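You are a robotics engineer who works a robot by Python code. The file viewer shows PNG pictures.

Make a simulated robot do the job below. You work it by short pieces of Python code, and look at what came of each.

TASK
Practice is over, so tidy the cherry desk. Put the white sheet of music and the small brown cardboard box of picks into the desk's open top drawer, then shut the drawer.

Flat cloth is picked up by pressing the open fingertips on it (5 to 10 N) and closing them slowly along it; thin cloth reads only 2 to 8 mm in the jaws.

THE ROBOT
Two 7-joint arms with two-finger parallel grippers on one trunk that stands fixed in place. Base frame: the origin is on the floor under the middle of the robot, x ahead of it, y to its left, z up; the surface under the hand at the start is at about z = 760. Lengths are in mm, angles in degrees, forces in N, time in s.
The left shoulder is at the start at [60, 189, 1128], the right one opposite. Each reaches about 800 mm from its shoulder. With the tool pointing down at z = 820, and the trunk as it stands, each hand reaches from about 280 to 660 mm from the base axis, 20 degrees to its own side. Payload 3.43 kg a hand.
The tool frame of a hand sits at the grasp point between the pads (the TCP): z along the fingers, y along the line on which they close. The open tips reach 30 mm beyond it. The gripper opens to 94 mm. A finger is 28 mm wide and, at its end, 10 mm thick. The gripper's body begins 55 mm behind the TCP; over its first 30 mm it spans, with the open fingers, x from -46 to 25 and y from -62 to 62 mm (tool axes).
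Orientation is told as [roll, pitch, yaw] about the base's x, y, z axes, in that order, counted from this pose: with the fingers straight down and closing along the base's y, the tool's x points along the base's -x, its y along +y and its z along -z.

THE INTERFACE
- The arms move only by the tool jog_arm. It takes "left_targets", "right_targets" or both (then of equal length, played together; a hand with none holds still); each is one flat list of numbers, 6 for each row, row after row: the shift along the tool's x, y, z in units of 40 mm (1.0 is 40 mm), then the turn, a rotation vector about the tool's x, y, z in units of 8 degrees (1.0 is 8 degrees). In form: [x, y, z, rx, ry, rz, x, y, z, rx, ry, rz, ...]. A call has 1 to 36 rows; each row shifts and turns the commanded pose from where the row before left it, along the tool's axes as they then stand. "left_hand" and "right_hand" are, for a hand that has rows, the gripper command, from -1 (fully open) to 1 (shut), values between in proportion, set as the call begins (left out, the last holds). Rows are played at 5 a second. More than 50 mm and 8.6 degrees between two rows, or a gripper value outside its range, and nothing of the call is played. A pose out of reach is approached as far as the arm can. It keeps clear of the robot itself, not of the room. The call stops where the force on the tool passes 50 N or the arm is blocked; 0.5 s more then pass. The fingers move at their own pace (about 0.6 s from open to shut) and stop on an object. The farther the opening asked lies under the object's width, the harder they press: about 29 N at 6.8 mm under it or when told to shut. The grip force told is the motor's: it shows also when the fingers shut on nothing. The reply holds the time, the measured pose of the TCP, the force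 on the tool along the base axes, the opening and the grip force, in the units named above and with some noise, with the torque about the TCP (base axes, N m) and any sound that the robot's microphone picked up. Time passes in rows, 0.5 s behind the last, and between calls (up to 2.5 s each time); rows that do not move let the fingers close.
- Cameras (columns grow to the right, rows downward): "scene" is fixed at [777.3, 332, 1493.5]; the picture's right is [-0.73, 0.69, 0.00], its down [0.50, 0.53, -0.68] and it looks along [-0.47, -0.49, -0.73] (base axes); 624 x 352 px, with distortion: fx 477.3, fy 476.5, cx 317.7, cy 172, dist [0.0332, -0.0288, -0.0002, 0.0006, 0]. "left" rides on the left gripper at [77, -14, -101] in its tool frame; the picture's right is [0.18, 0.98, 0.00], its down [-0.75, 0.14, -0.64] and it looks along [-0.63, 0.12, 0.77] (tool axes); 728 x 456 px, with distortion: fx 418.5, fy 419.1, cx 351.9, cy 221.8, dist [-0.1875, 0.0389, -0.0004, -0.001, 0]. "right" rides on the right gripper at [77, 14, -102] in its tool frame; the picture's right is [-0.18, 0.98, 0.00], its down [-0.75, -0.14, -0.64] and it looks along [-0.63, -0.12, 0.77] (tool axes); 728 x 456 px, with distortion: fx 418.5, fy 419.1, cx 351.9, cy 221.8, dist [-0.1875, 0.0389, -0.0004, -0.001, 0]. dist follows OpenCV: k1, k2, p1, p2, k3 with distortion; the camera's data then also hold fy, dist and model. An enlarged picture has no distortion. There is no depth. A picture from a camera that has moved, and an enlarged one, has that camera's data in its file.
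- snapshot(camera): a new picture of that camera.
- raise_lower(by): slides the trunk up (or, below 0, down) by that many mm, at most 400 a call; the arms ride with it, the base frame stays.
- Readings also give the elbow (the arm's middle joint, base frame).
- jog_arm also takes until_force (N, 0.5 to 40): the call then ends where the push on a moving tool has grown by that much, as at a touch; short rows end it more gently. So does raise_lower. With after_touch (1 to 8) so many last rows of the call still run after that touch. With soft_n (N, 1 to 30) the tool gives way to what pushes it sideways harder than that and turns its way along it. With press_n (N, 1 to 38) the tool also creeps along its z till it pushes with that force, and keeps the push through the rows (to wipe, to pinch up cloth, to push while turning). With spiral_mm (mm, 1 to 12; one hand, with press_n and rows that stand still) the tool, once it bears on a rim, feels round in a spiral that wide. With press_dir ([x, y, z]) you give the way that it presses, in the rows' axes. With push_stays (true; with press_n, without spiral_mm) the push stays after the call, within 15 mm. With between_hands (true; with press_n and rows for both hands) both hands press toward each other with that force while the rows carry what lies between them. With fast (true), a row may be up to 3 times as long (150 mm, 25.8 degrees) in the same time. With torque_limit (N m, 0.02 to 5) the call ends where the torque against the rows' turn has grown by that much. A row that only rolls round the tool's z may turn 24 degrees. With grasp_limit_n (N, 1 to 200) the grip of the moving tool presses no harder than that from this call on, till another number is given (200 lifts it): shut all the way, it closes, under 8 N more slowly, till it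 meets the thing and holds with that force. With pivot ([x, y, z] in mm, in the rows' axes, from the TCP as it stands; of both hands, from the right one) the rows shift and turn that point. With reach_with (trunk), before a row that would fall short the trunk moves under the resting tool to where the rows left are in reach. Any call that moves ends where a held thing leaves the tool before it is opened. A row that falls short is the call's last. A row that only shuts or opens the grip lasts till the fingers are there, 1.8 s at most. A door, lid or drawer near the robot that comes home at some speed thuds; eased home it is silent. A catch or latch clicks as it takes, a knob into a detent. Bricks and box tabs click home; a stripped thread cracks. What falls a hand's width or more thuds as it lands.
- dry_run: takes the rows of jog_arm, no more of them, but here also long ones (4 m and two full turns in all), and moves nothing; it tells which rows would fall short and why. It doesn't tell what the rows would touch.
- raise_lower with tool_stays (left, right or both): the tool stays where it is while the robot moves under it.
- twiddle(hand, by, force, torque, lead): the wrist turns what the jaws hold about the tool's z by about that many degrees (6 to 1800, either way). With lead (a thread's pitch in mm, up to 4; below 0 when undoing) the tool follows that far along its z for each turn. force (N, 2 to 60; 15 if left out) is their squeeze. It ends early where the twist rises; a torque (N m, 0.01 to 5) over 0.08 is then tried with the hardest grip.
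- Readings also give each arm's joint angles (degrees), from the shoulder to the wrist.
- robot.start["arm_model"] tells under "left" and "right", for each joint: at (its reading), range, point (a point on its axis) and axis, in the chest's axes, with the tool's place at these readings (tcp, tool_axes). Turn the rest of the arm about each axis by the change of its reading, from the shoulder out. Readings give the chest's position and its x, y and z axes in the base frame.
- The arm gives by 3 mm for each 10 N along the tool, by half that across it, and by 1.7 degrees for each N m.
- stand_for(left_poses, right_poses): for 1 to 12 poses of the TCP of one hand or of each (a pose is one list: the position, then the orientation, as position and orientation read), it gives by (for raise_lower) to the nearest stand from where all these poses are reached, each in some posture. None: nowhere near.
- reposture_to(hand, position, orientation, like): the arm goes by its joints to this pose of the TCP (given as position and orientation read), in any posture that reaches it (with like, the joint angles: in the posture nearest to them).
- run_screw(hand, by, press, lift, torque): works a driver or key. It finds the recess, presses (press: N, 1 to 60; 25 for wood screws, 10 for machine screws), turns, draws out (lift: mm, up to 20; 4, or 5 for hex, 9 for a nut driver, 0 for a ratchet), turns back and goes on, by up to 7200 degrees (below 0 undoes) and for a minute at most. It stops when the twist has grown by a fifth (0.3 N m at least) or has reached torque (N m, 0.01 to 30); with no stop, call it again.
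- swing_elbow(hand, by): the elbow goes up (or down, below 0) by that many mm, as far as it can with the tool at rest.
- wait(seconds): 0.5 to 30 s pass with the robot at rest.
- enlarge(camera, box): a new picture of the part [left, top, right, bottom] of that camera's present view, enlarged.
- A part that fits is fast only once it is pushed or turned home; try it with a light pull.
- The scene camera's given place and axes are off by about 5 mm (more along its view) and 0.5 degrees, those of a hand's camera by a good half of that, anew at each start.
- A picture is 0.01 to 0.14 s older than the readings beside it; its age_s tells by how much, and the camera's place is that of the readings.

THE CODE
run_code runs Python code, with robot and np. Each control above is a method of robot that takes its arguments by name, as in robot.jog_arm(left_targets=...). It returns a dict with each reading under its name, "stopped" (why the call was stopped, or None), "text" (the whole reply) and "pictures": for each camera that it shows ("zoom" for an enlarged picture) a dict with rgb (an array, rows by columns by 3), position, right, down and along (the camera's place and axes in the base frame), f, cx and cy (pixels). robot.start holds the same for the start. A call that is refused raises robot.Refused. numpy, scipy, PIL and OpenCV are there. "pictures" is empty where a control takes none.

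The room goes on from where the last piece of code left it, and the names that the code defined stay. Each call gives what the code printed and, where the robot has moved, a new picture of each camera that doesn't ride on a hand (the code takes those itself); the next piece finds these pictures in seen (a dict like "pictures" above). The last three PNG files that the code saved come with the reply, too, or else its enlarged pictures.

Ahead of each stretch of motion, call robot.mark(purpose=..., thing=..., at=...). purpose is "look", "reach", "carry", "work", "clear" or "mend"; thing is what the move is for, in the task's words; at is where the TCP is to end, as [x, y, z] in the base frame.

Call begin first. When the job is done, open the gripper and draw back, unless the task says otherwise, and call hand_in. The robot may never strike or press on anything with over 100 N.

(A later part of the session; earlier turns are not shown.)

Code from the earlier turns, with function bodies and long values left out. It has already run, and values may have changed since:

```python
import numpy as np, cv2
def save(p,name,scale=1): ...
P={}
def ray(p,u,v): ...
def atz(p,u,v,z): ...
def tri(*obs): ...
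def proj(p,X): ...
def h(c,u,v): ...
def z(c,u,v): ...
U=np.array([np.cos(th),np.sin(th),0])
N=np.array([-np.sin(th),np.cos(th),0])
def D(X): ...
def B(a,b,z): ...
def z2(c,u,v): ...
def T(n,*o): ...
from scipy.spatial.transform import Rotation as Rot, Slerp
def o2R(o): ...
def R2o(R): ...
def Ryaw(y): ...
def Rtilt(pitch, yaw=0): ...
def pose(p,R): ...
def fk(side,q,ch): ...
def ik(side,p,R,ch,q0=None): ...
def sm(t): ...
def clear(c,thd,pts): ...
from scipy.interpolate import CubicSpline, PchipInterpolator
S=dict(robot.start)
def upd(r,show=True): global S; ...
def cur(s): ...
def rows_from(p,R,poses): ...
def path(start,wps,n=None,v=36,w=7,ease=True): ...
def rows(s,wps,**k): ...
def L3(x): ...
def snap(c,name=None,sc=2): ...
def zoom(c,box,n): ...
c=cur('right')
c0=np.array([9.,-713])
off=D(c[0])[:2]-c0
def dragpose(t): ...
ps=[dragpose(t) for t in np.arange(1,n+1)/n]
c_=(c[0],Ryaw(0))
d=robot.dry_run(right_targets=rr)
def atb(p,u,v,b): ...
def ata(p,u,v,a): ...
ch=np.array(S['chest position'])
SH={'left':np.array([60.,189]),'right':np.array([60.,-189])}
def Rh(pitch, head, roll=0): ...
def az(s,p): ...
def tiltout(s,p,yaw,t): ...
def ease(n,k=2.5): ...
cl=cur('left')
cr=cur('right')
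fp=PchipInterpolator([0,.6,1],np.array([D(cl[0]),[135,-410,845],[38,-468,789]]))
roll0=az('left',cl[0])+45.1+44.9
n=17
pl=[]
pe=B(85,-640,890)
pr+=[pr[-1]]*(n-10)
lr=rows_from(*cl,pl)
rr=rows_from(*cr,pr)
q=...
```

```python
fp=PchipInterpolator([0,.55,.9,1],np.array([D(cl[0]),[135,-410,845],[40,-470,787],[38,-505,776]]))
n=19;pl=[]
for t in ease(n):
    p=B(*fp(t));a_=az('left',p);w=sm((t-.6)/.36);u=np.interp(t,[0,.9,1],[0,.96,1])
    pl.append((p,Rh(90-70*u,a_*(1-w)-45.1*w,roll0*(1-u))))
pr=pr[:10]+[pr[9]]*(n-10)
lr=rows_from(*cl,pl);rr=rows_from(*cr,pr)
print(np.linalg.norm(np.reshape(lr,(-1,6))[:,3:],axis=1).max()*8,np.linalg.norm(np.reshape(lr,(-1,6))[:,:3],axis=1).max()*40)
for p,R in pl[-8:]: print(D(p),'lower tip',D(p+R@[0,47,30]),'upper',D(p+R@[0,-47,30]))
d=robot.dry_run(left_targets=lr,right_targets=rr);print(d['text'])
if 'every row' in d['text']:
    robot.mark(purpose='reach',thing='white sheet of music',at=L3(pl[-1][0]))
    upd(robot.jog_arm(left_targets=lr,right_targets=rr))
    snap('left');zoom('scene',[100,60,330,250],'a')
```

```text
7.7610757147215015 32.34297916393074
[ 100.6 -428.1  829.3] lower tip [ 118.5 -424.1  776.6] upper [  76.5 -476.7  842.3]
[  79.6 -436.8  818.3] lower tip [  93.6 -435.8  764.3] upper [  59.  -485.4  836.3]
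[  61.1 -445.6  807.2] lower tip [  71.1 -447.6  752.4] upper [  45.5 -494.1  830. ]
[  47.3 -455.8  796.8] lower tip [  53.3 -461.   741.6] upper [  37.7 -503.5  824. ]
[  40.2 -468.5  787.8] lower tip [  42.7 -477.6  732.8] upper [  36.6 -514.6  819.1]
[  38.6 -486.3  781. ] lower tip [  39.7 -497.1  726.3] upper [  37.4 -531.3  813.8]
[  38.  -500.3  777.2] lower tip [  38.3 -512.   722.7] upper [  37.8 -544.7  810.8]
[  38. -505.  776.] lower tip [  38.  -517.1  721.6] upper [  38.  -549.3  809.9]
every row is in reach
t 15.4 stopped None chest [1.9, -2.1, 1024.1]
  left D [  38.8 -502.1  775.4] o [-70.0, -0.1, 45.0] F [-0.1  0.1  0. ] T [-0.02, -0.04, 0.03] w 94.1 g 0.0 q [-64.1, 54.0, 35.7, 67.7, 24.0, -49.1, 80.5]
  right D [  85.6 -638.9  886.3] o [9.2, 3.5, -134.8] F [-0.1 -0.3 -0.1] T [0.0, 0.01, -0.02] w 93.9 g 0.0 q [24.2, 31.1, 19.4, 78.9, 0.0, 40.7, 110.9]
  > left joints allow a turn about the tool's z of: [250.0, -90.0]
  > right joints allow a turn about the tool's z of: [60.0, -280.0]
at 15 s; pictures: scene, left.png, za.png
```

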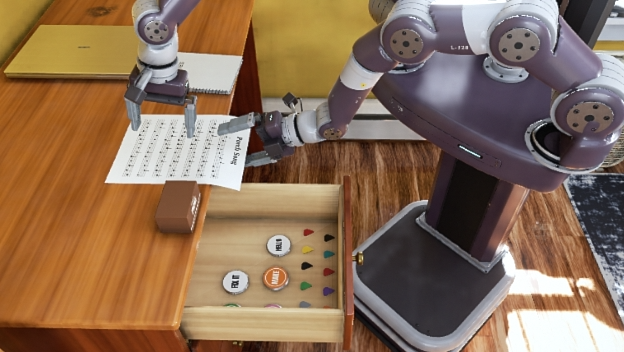

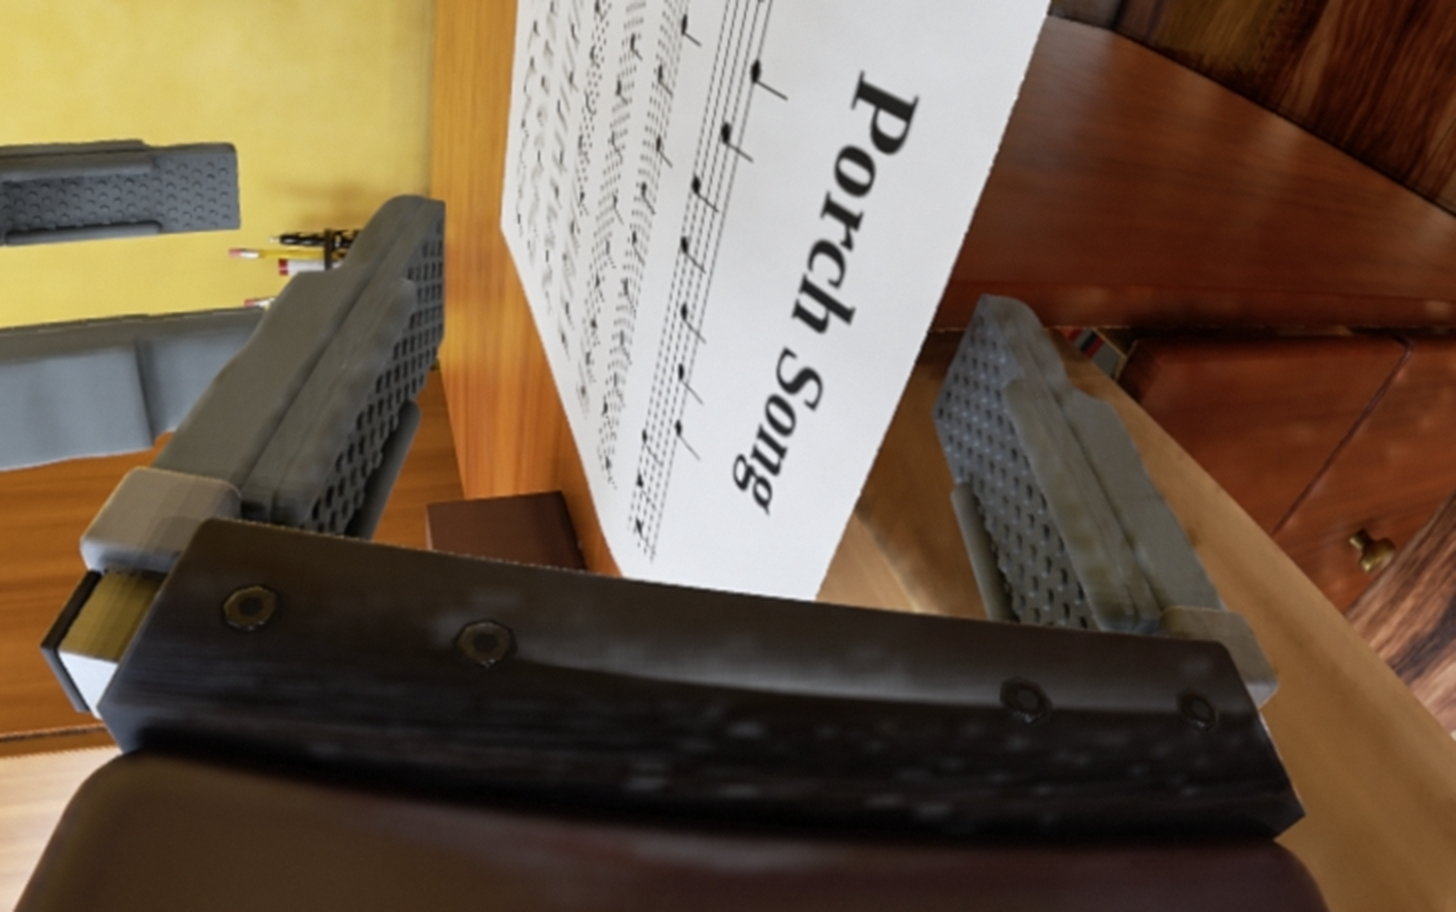

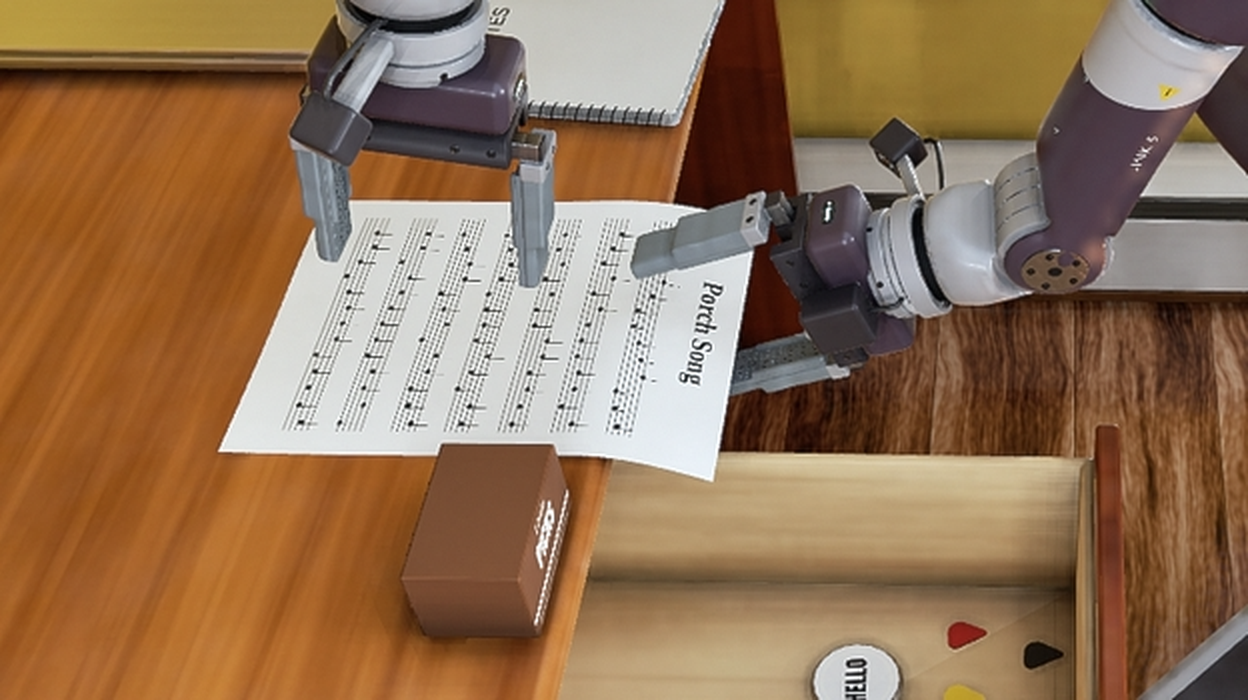

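```python
p,R=cur('left')
for uv in [(1051,0),(1000,140),(950,275),(900,395),(860,500)]:
    X=ata(*h('left',*uv),38.8);print(uv,D(X),(R.T@(X-p)).round(1))
print(D(ata(*z2('a',713,481),149)))
robot.mark(purpose='reach',thing='white sheet of music',at=L3(B(38.8,-507,775)))
sh=R.T@B(0,-5,0)/40
upd(robot.jog_arm(left_targets=(list(map(float,sh/2))+[0,0,0])*2+[0]*24,left_hand=1,grasp_limit_n=15))
snap('left');zoom('scene',[100,60,330,250],'a')
```

```text
(1051, 0) [   38.8 -1064.6   215.1] [  1.9 334.1 720.2]
(1000, 140) [  38.8 -640.7  610.3] [  0.5 107.8 186.7]
(950, 275) [  38.8 -544.8  699.1] [ 0.2 57.1 66.2]
(900, 395) [  38.8 -503.9  737.9] [ 0.  34.7 14.5]
(860, 500) [  38.8 -481.   758.6] [ -0.   23.  -14.1]
[ 149.  -493.4  746.4]
t 17.1 stopped None chest [1.9, -2.1, 1024.1]
  left D [  38.2 -510.1  776.9] o [-70.0, -0.1, 45.0] F [0.4 0.4 0.1] T [-0.02, -0.02, 0.01] w 55.0 g 0.1 q [-63.9, 54.9, 34.9, 66.6, 24.2, -48.1, 80.0]
  right D [  85.6 -638.9  886.3] o [9.2, 3.5, -134.8] F [ 0.8 -0.1  0.5] T [0.02, 0.02, 0.01] w 93.9 g 0.1 q [24.2, 31.1, 19.4, 78.9, 0.0, 40.7, 110.9]
  > left joints allow a turn about the tool's z of: [250.0, -90.0]
at 18 s; pictures: scene, left.png, za.png
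```

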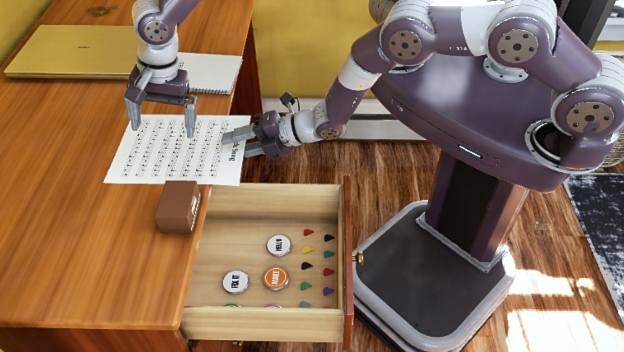

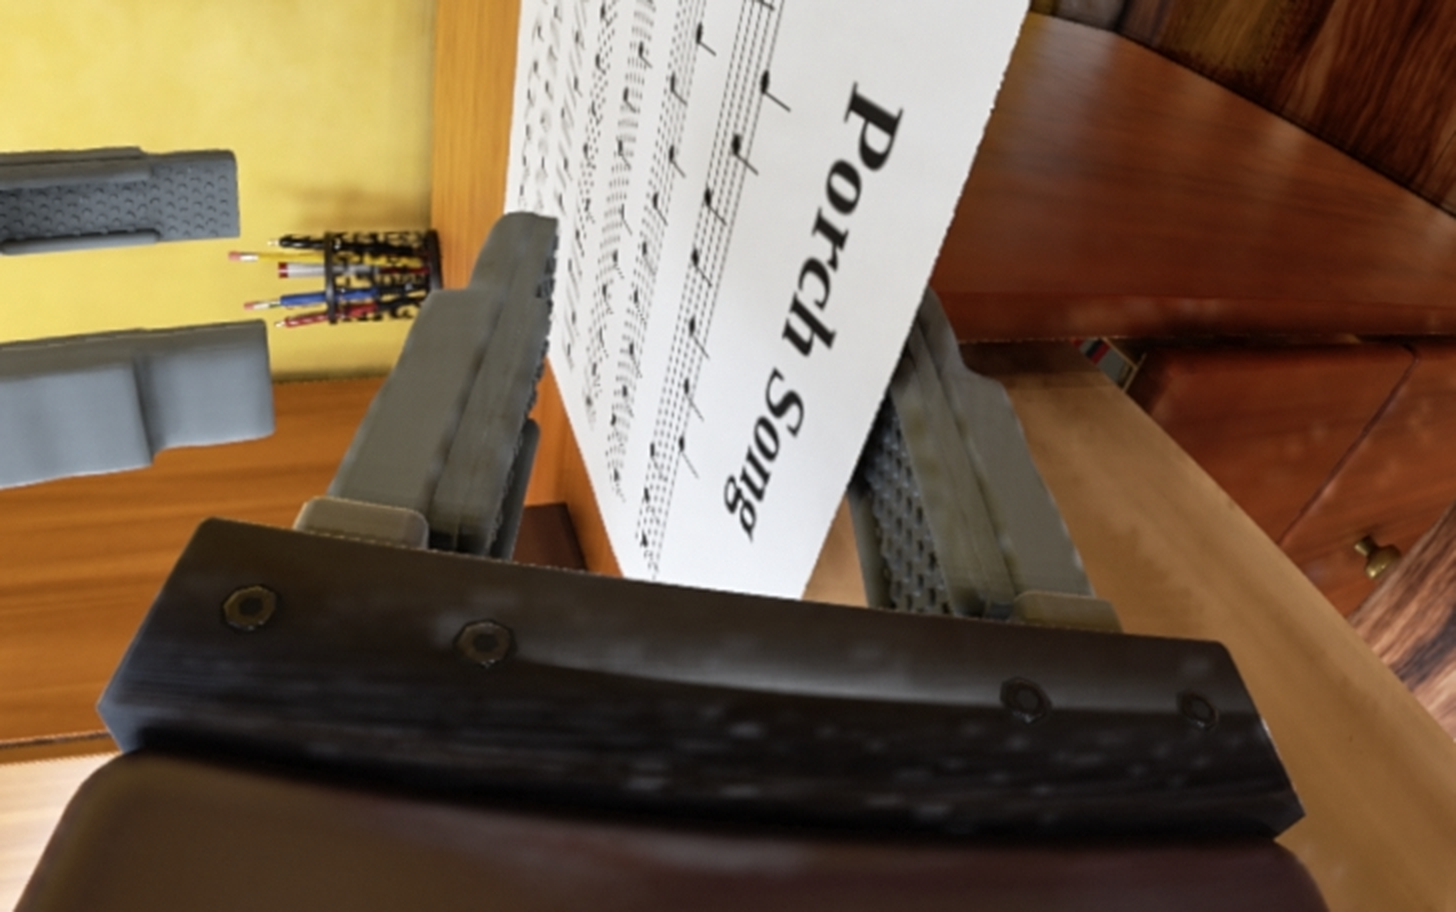

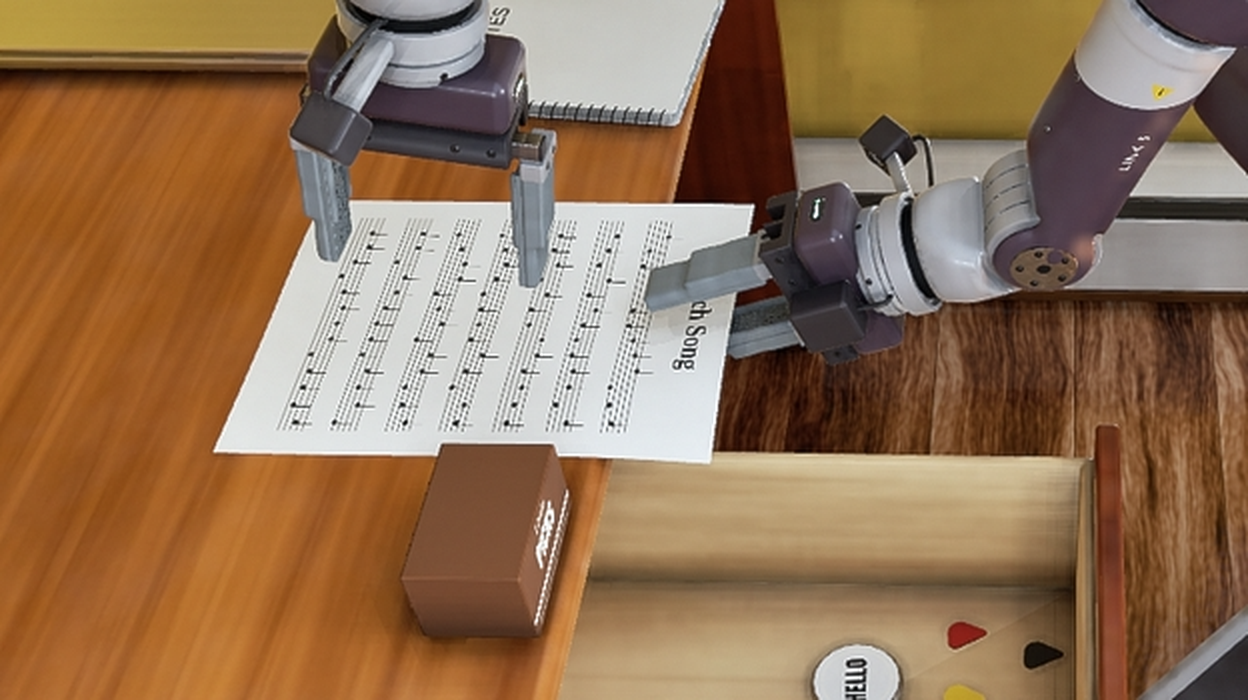

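```python
r=robot.snapshot(camera='left');print(r['text']);P['left']=r['pictures']['left'];save(P['left'],'left.png',2)
zoom('scene',[100,60,330,250],'a')
```

```text
taken
at 19 s; pictures: left.png, za.png
```

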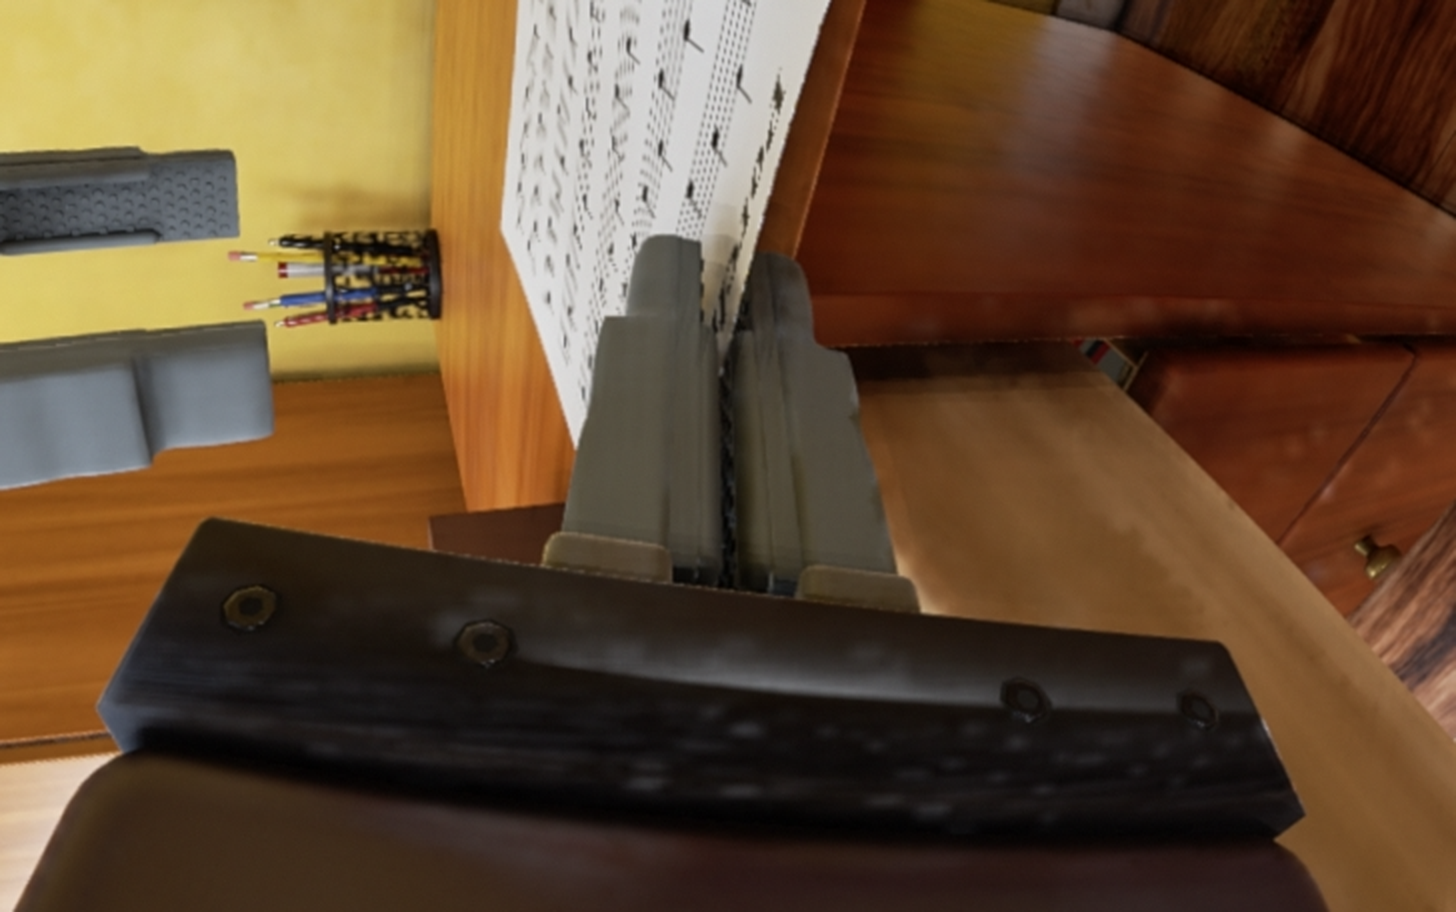

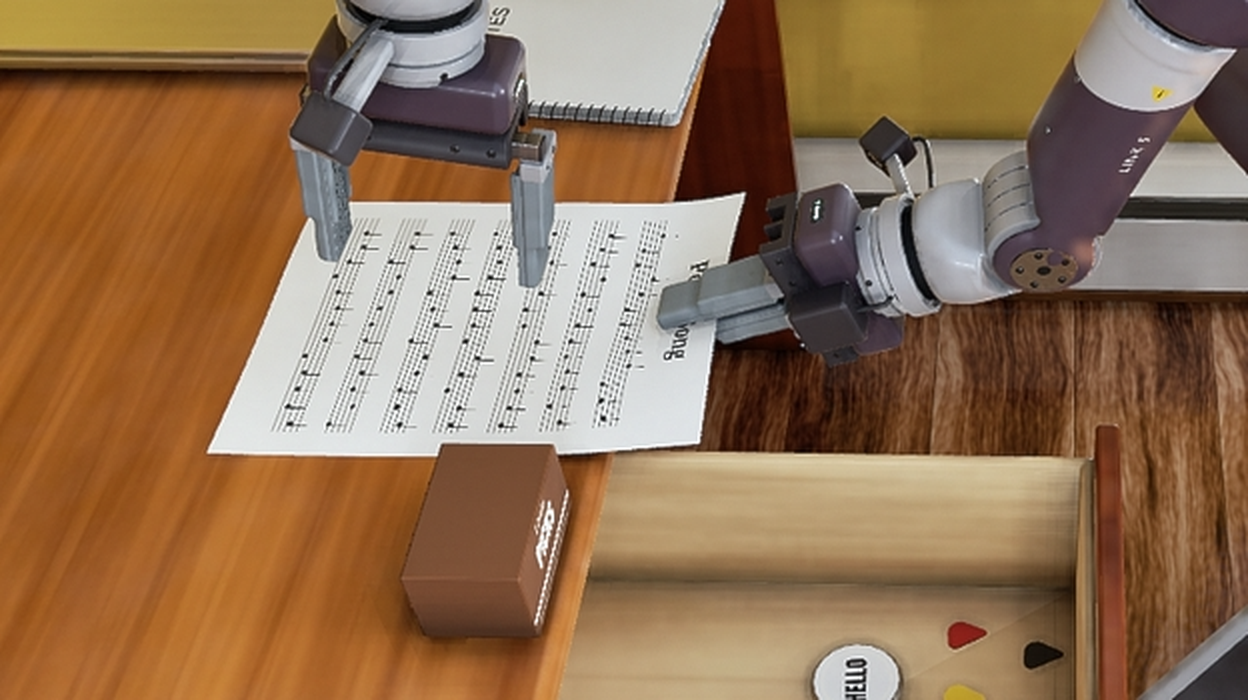

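```python
upd(robot.wait(seconds=0.5))
snap('left');zoom('scene',[100,60,330,250],'a')
```

```text
t 20.0 stopped None chest [1.9, -2.1, 1024.1]
  left D [  38.3 -510.3  777. ] o [-69.9, -0.1, 45.1] F [-0.1 -0.1  0. ] T [-0.01, -0.02, -0.01] w 6.2 g 27.9 q [-63.9, 54.9, 34.9, 66.5, 24.3, -48.0, 80.0]
  right D [  85.6 -638.9  886.3] o [9.2, 3.5, -134.8] F [ 0.7 -0.8  0.5] T [0.0, 0.0, 0.0] w 93.9 g 0.1 q [24.2, 31.0, 19.4, 78.9, 0.0, 40.7, 110.9]
at 20 s; pictures: scene, left.png, za.png
```

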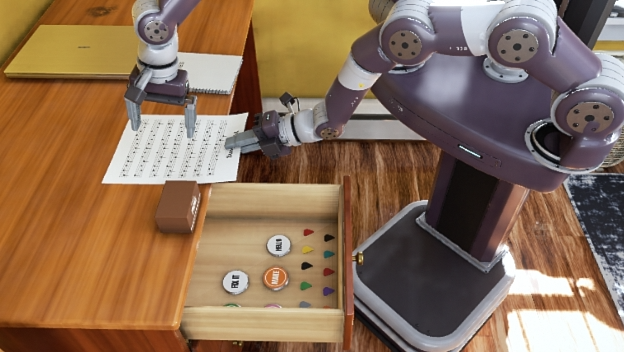

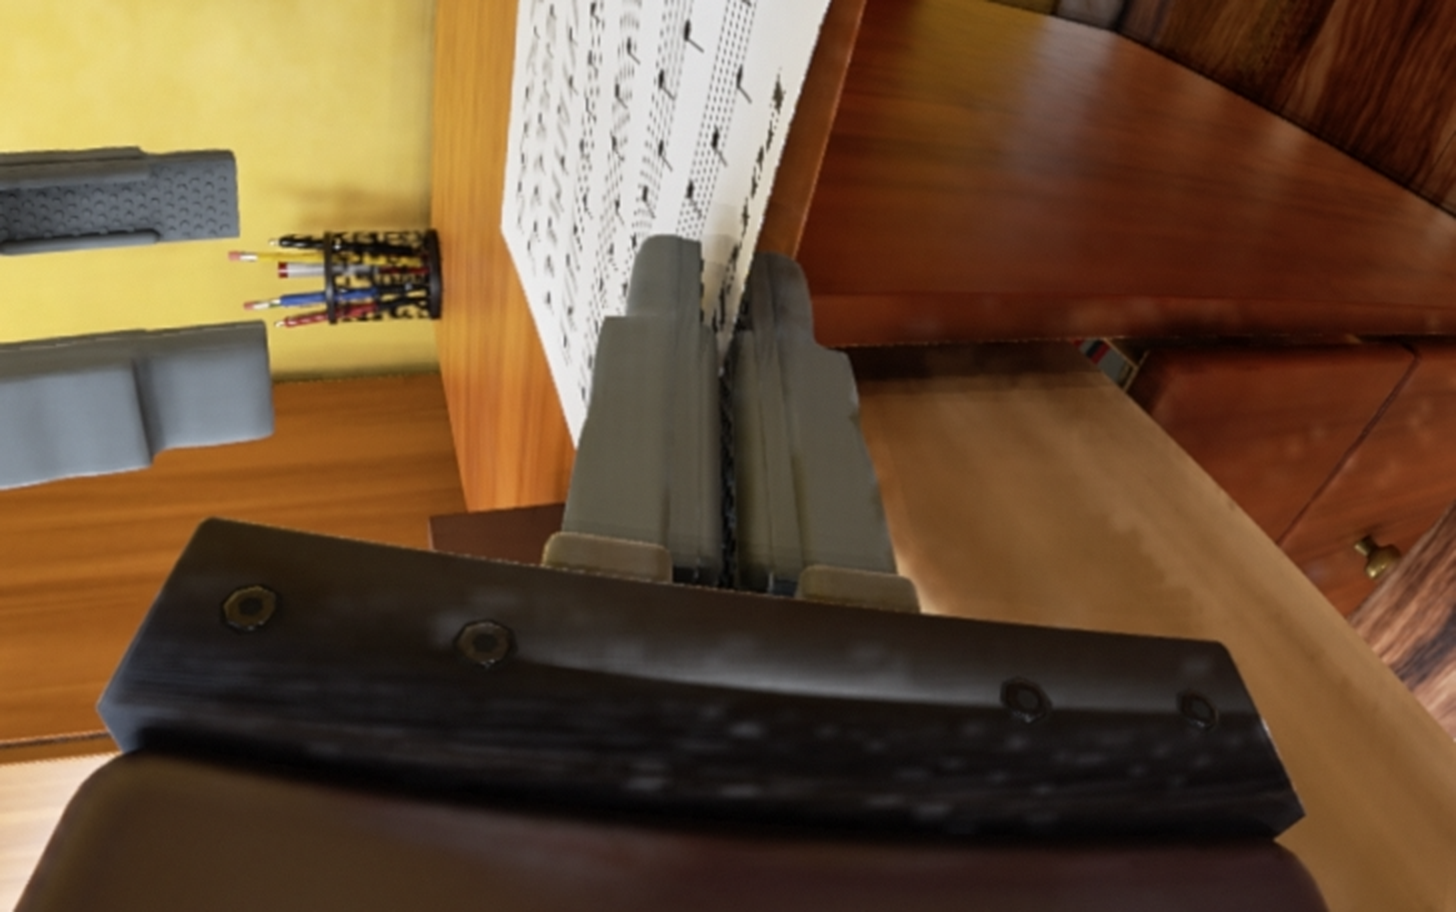

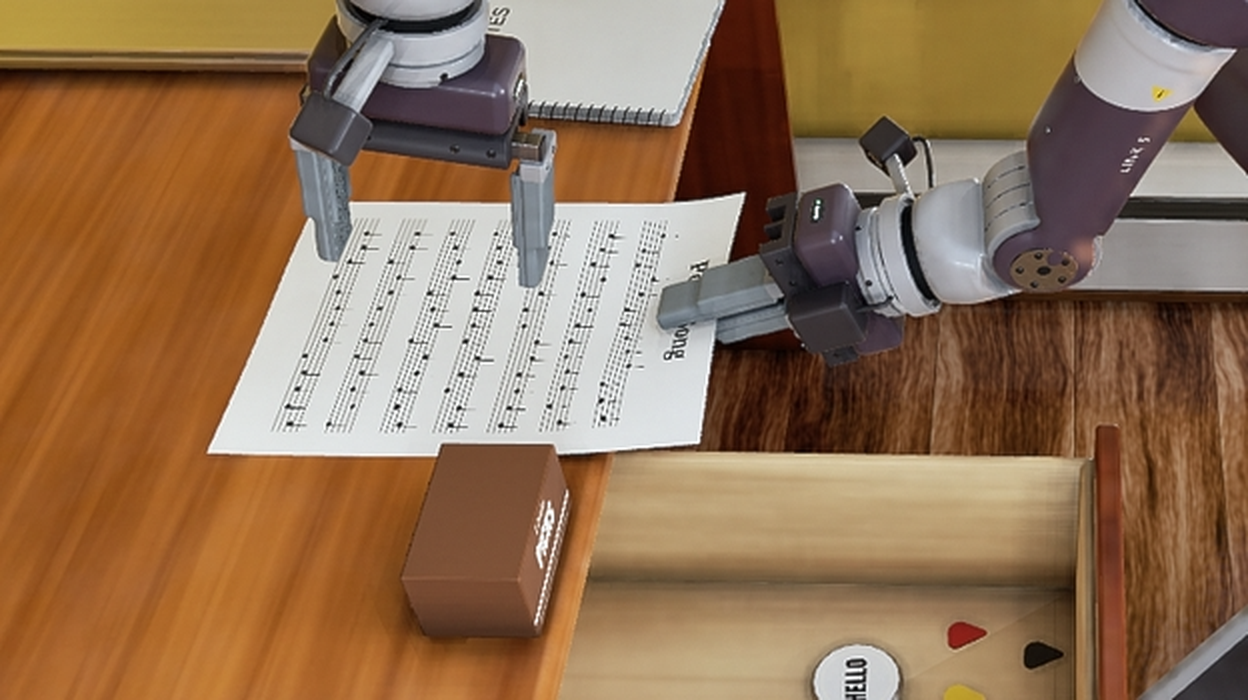

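```python
cl=cur('left')
wps=[(B(42,-492,870),Rtilt(20,-2)),(B(52,-465,975),Rtilt(20,-4)),(B(85,-448,1008),Rtilt(20,-4)),(B(170,-446,1005),Rtilt(21,-1)),(B(240,-452,985),Rtilt(23,1))]
pl=path(cl,wps,v=26)
lr=rows_from(*cl,pl)
print(len(pl),robot.dry_run(left_targets=lr)['text'])
ch=np.array(S['chest position']);q=S['left_joint angles']
print('right arm',[x.round() for x in fk('right',S['right_joint angles'],ch)[2]])
for p,R in pl:
    q,e=ik('left',p,R,ch,q);pts=fk('left',q,ch)[2]
    print(D(p),R2o(R).round(),q.round(),'wrist',pts[5].round(),'elbow',pts[3].round())
```

```text
18 every row is in reach
right arm [array([  60., -190.,  925.]), array([  60., -190., 1025.]), array([ 134., -223., 1161.]), array([ 266., -283., 1236.]), array([ 347., -319., 1208.]), array([ 477., -377., 1092.]), array([ 489., -383., 1023.])]
[  38.4 -509.4  782.2] [-70.  -0.  45.] [-64.  54.  35.  67.  24. -47.  80.] wrist [ 251. -198.  853.] elbow [ 188.  -71. 1086.]
[  38.8 -506.6  798. ] [-70.  -0.  45.] [-64.  51.  35.  70.  24. -47.  80.] wrist [ 250. -194.  868.] elbow [ 186.  -66. 1101.]
[  39.6 -501.9  822.7] [-70.  -0.  44.] [-63.  46.  36.  73.  23. -46.  80.] wrist [ 249. -189.  893.] elbow [ 183.  -59. 1124.]
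[  40.9 -496.6  848.7] [-70.  -0.  43.] [-63.  41.  36.  77.  22. -45.  80.] wrist [ 247. -183.  919.] elbow [ 180.  -50. 1147.]
[  42.3 -491.   874.6] [-70.   0.  43.] [-63.  36.  36.  81.  22. -44.  80.] wrist [ 246. -177.  945.] elbow [ 175.  -39. 1169.]
[  43.7 -485.   901.5] [-70.   0.  42.] [-63.  31.  36.  84.  21. -42.  79.] wrist [ 244. -170.  972.] elbow [ 170.  -26. 1191.]
[  45.6 -478.7  928.7] [-70.   0.  42.] [-63.  26.  36.  87.  21. -40.  79.] wrist [ 242. -163.  999.] elbow [ 164.  -12. 1212.]
[  48.3 -471.9  954.3] [-70.   0.  41.] [-62.  22.  35.  90.  21. -38.  78.] wrist [ 241. -155. 1024.] elbow [ 158.    2. 1231.]
[  52.4 -464.4  976.6] [-70.   0.  41.] [-62.  18.  34.  93.  21. -36.  78.] wrist [ 239. -146. 1047.] elbow [ 151.   17. 1247.]
[  67.7 -453.4  999.2] [-70.   0.  41.] [-60.  13.  34.  97.  19. -34.  78.] wrist [ 242. -128. 1069.] elbow [ 146.   37. 1264.]
[  89.4 -447.7 1008. ] [-70.   0.  41.] [-57.  10.  34.  99.  14. -33.  81.] wrist [ 253. -108. 1078.] elbow [ 148.   52. 1272.]
[ 114.5 -446.8 1007.5] [-70.   0.  42.] [-53.   9.  35. 100.   8. -33.  85.] wrist [ 269.  -92. 1078.] elbow [ 154.   61. 1273.]
[ 142.6 -446.2 1006.5] [-69.   0.  43.] [-49.   8.  35. 100.   4. -33.  88.] wrist [ 285.  -75. 1079.] elbow [ 162.   69. 1274.]
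[ 170. -446. 1005.] [-69.   0.  44.] [-45.   8.  35. 100.  -1. -32.  91.] wrist [ 303.  -58. 1078.] elbow [ 169.   77. 1275.]
[ 195.8 -447.  1000.7] [-68.   0.  45.] [-42.   9.  34. 100.  -7. -32.  94.] wrist [ 320.  -43. 1076.] elbow [ 179.   82. 1273.]
[ 219.9 -449.4  992.9] [-68.   0.  45.] [-38.  11.  34.  99. -12. -32.  97.] wrist [ 338.  -30. 1071.] elbow [ 190.   86. 1269.]
[ 235.  -451.3  987. ] [-67.   0.  46.] [-36.  12.  34.  98. -15. -32.  99.] wrist [ 350.  -22. 1067.] elbow [ 199.   87. 1266.]
[ 240. -452.  985.] [-67.   0.  46.] [-35.  13.  34.  98. -16. -32. 100.] wrist [ 354.  -19. 1065.] elbow [ 201.   88. 1264.]
at 20 s; pictures: scene
```

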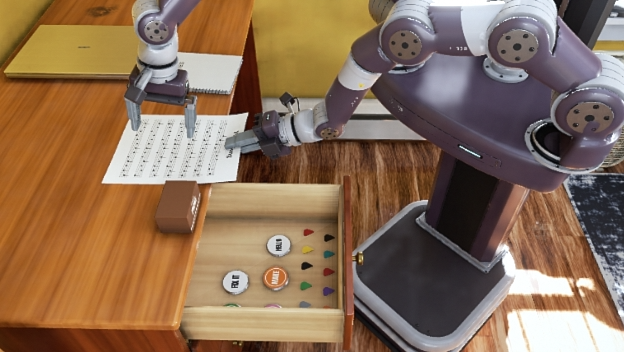

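```python
wps=[(B(42,-490,870),Rtilt(20,-2)),(B(50,-458,970),Rtilt(20,-4)),(B(85,-438,1005),Rtilt(20,-4)),(B(170,-438,1003),Rtilt(21,-1)),(B(240,-448,985),Rtilt(23,1))]
pl=path(cl,wps,n=22)
lr=rows_from(*cl,pl)
d=robot.dry_run(left_targets=lr);print(d['text'])
if 'every row' in d['text']:
    robot.mark(purpose='carry',thing='white sheet of music',at=L3(B(240,-400,680)))
    upd(robot.jog_arm(left_targets=lr))
    snap('left');snap('scene')
```

```text
every row is in reach
t 24.7 stopped None chest [1.6, -0.1, 1024.9]
  left D [ 238.7 -446.5  983.4] o [-67.4, 0.3, 45.5] F [-0.2 -0.2  0.4] T [0.02, 0.0, 0.0] w 6.2 g 28.4 q [-35.0, 10.6, 36.1, 98.1, -16.3, -33.1, 100.4]
  right D [  85.5 -638.8  886.4] o [9.2, 3.5, -134.8] F [-0.3 -0.  -0.1] T [-0.01, -0.04, 0.01] w 93.9 g 0.0 q [24.3, 31.1, 19.4, 78.8, 0.0, 40.7, 110.7]
  > left joints allow a turn about the tool's z of: [290.0, -70.0]
at 25 s; pictures: scene, left.png, scene.png
```

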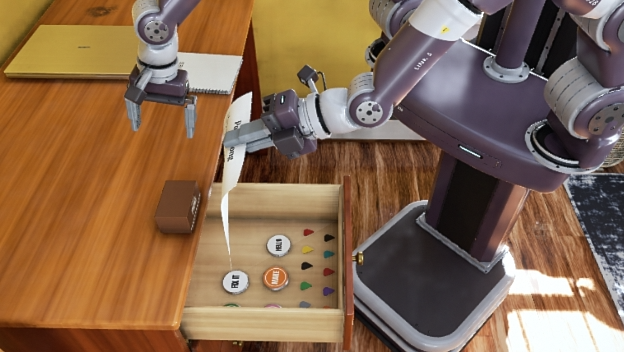

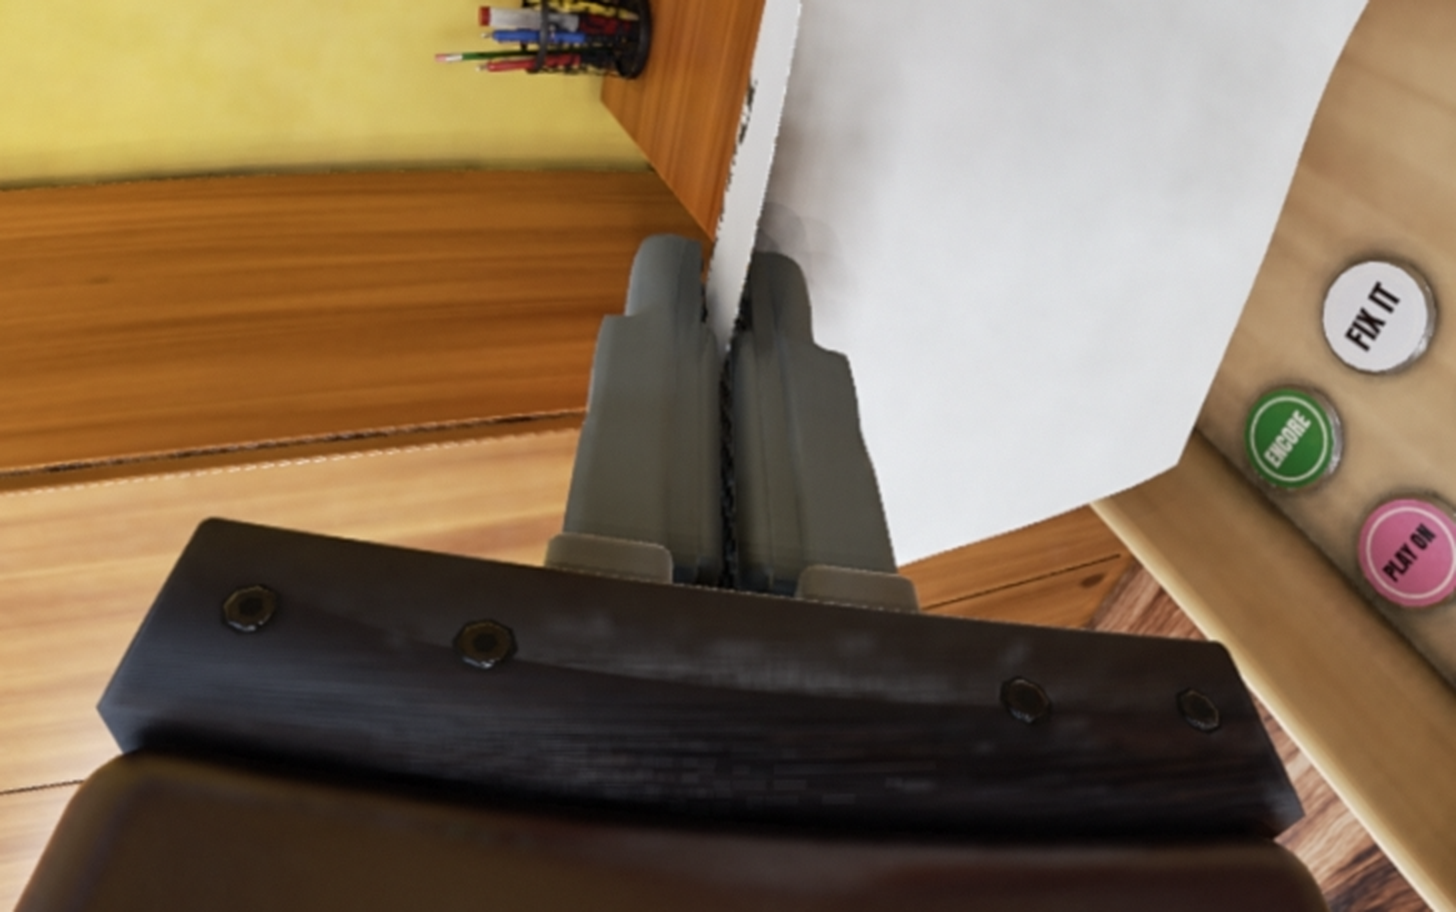

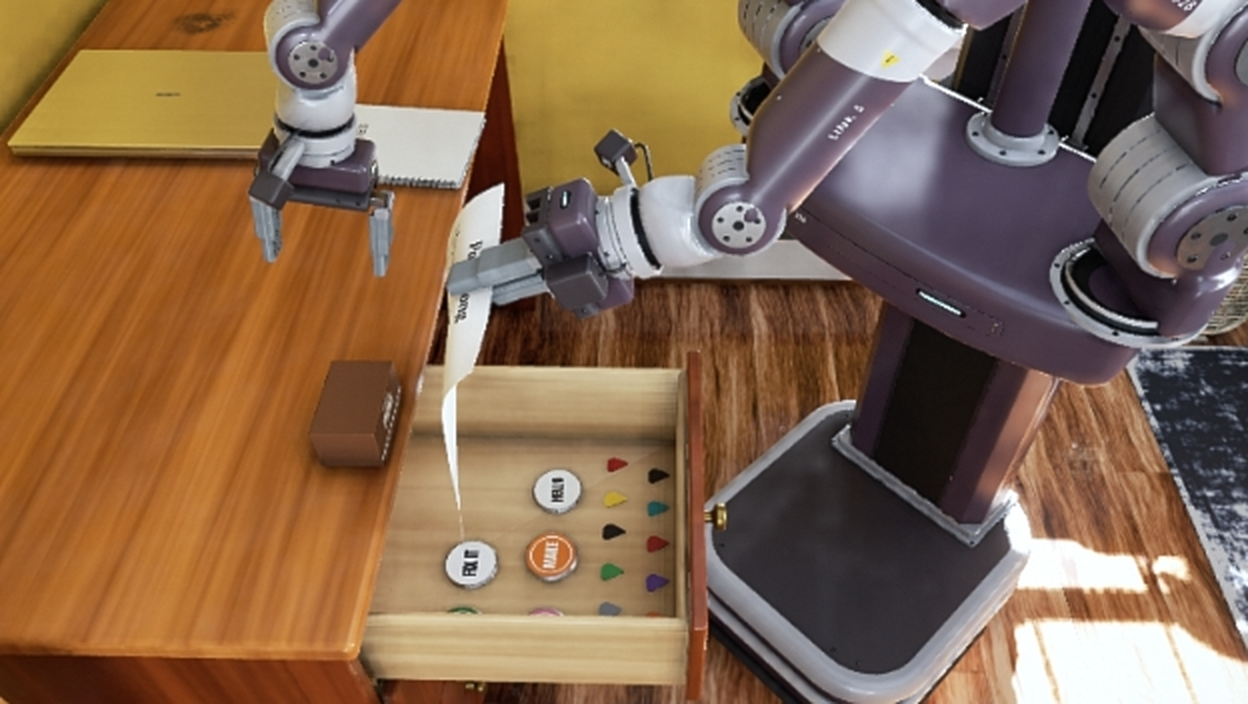

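```python
T('corner then',h('left',1178,463),h('scene',463,540))
snap('left');zoom('scene',[170,80,330,300],'a');snap('right')
```

```text
corner then [ 576.2 -111.2  736.9] [ 329.7 -485.5  736.9] [1.6, 1.6]
at 25 s; pictures: left.png, za.png, right.png
```

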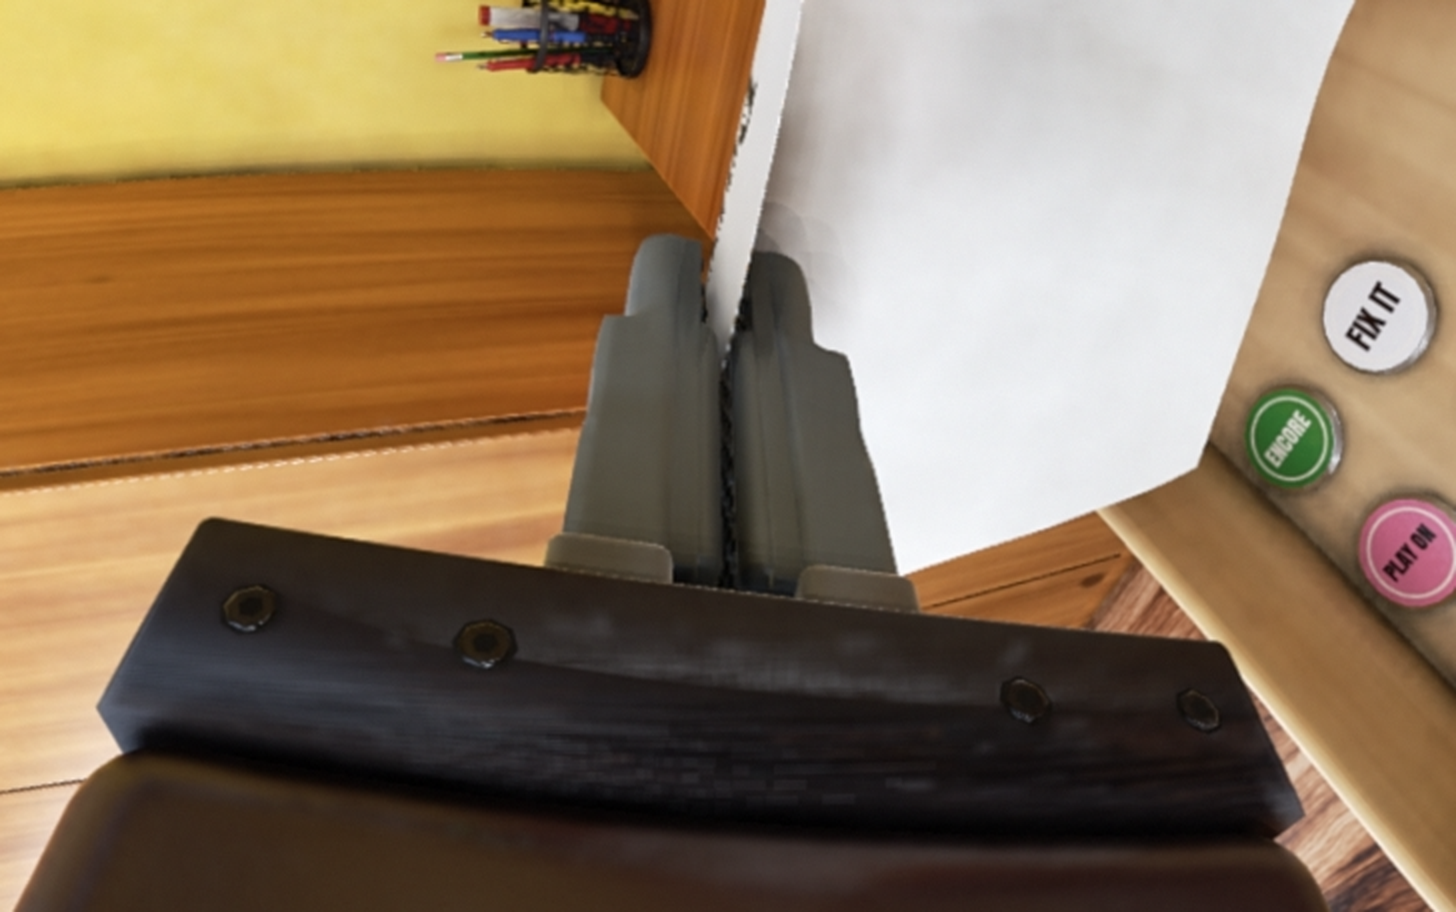

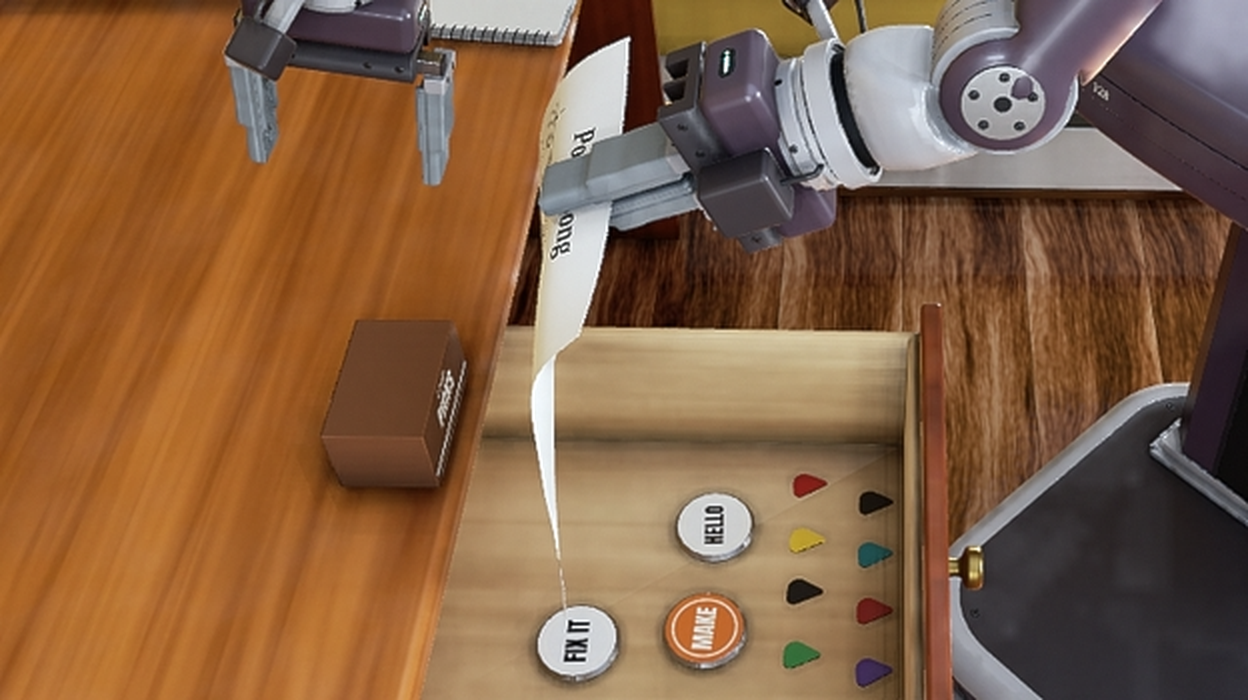

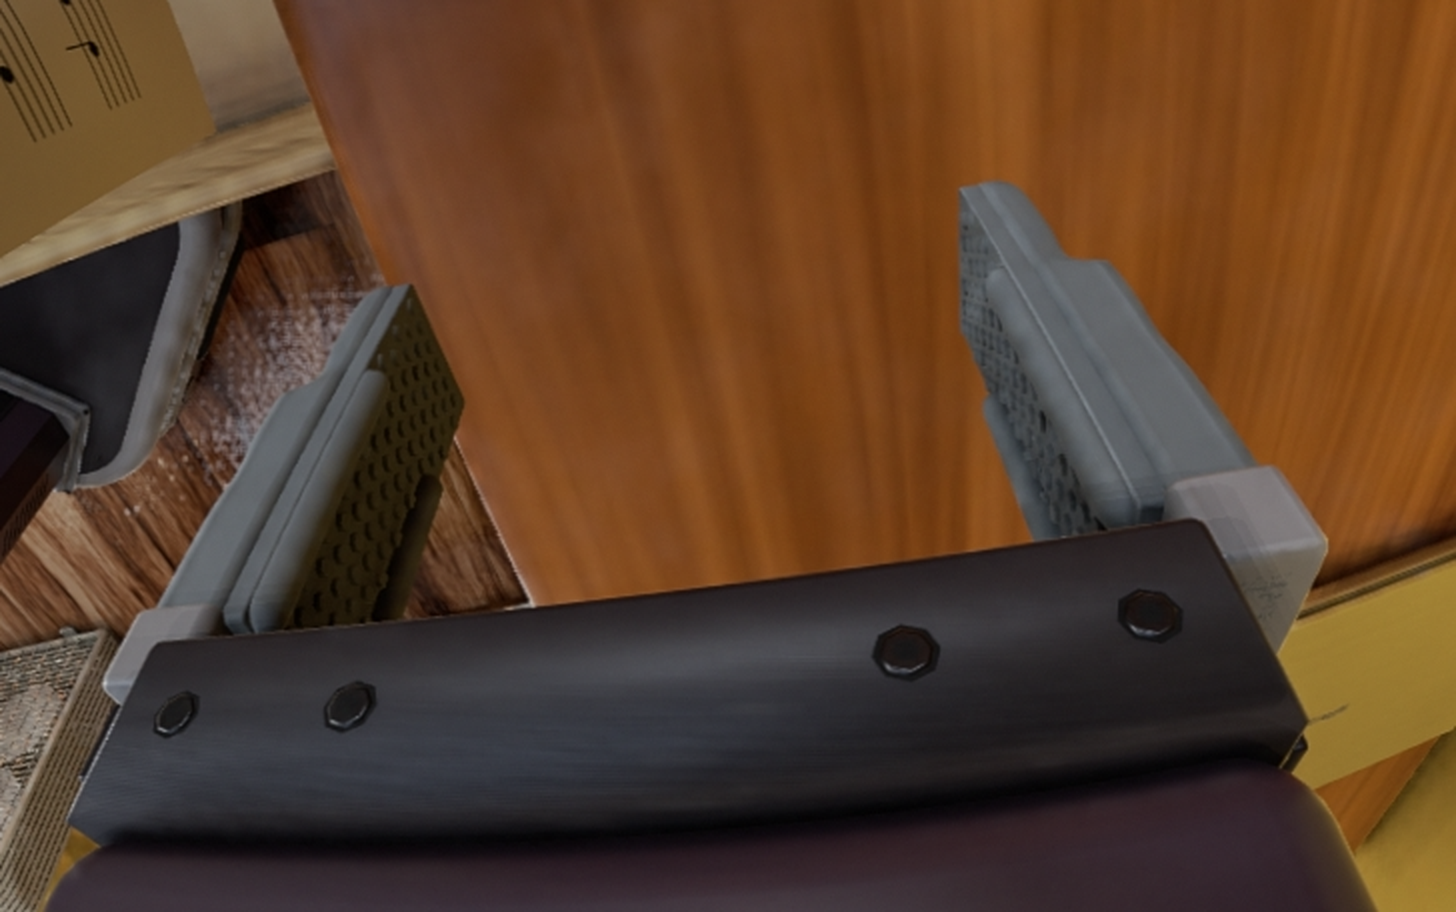

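```python
snap('left');zoom('scene',[170,80,330,300],'a');snap('right')
```

```text
at 25 s; pictures: left.png, za.png, right.png
```

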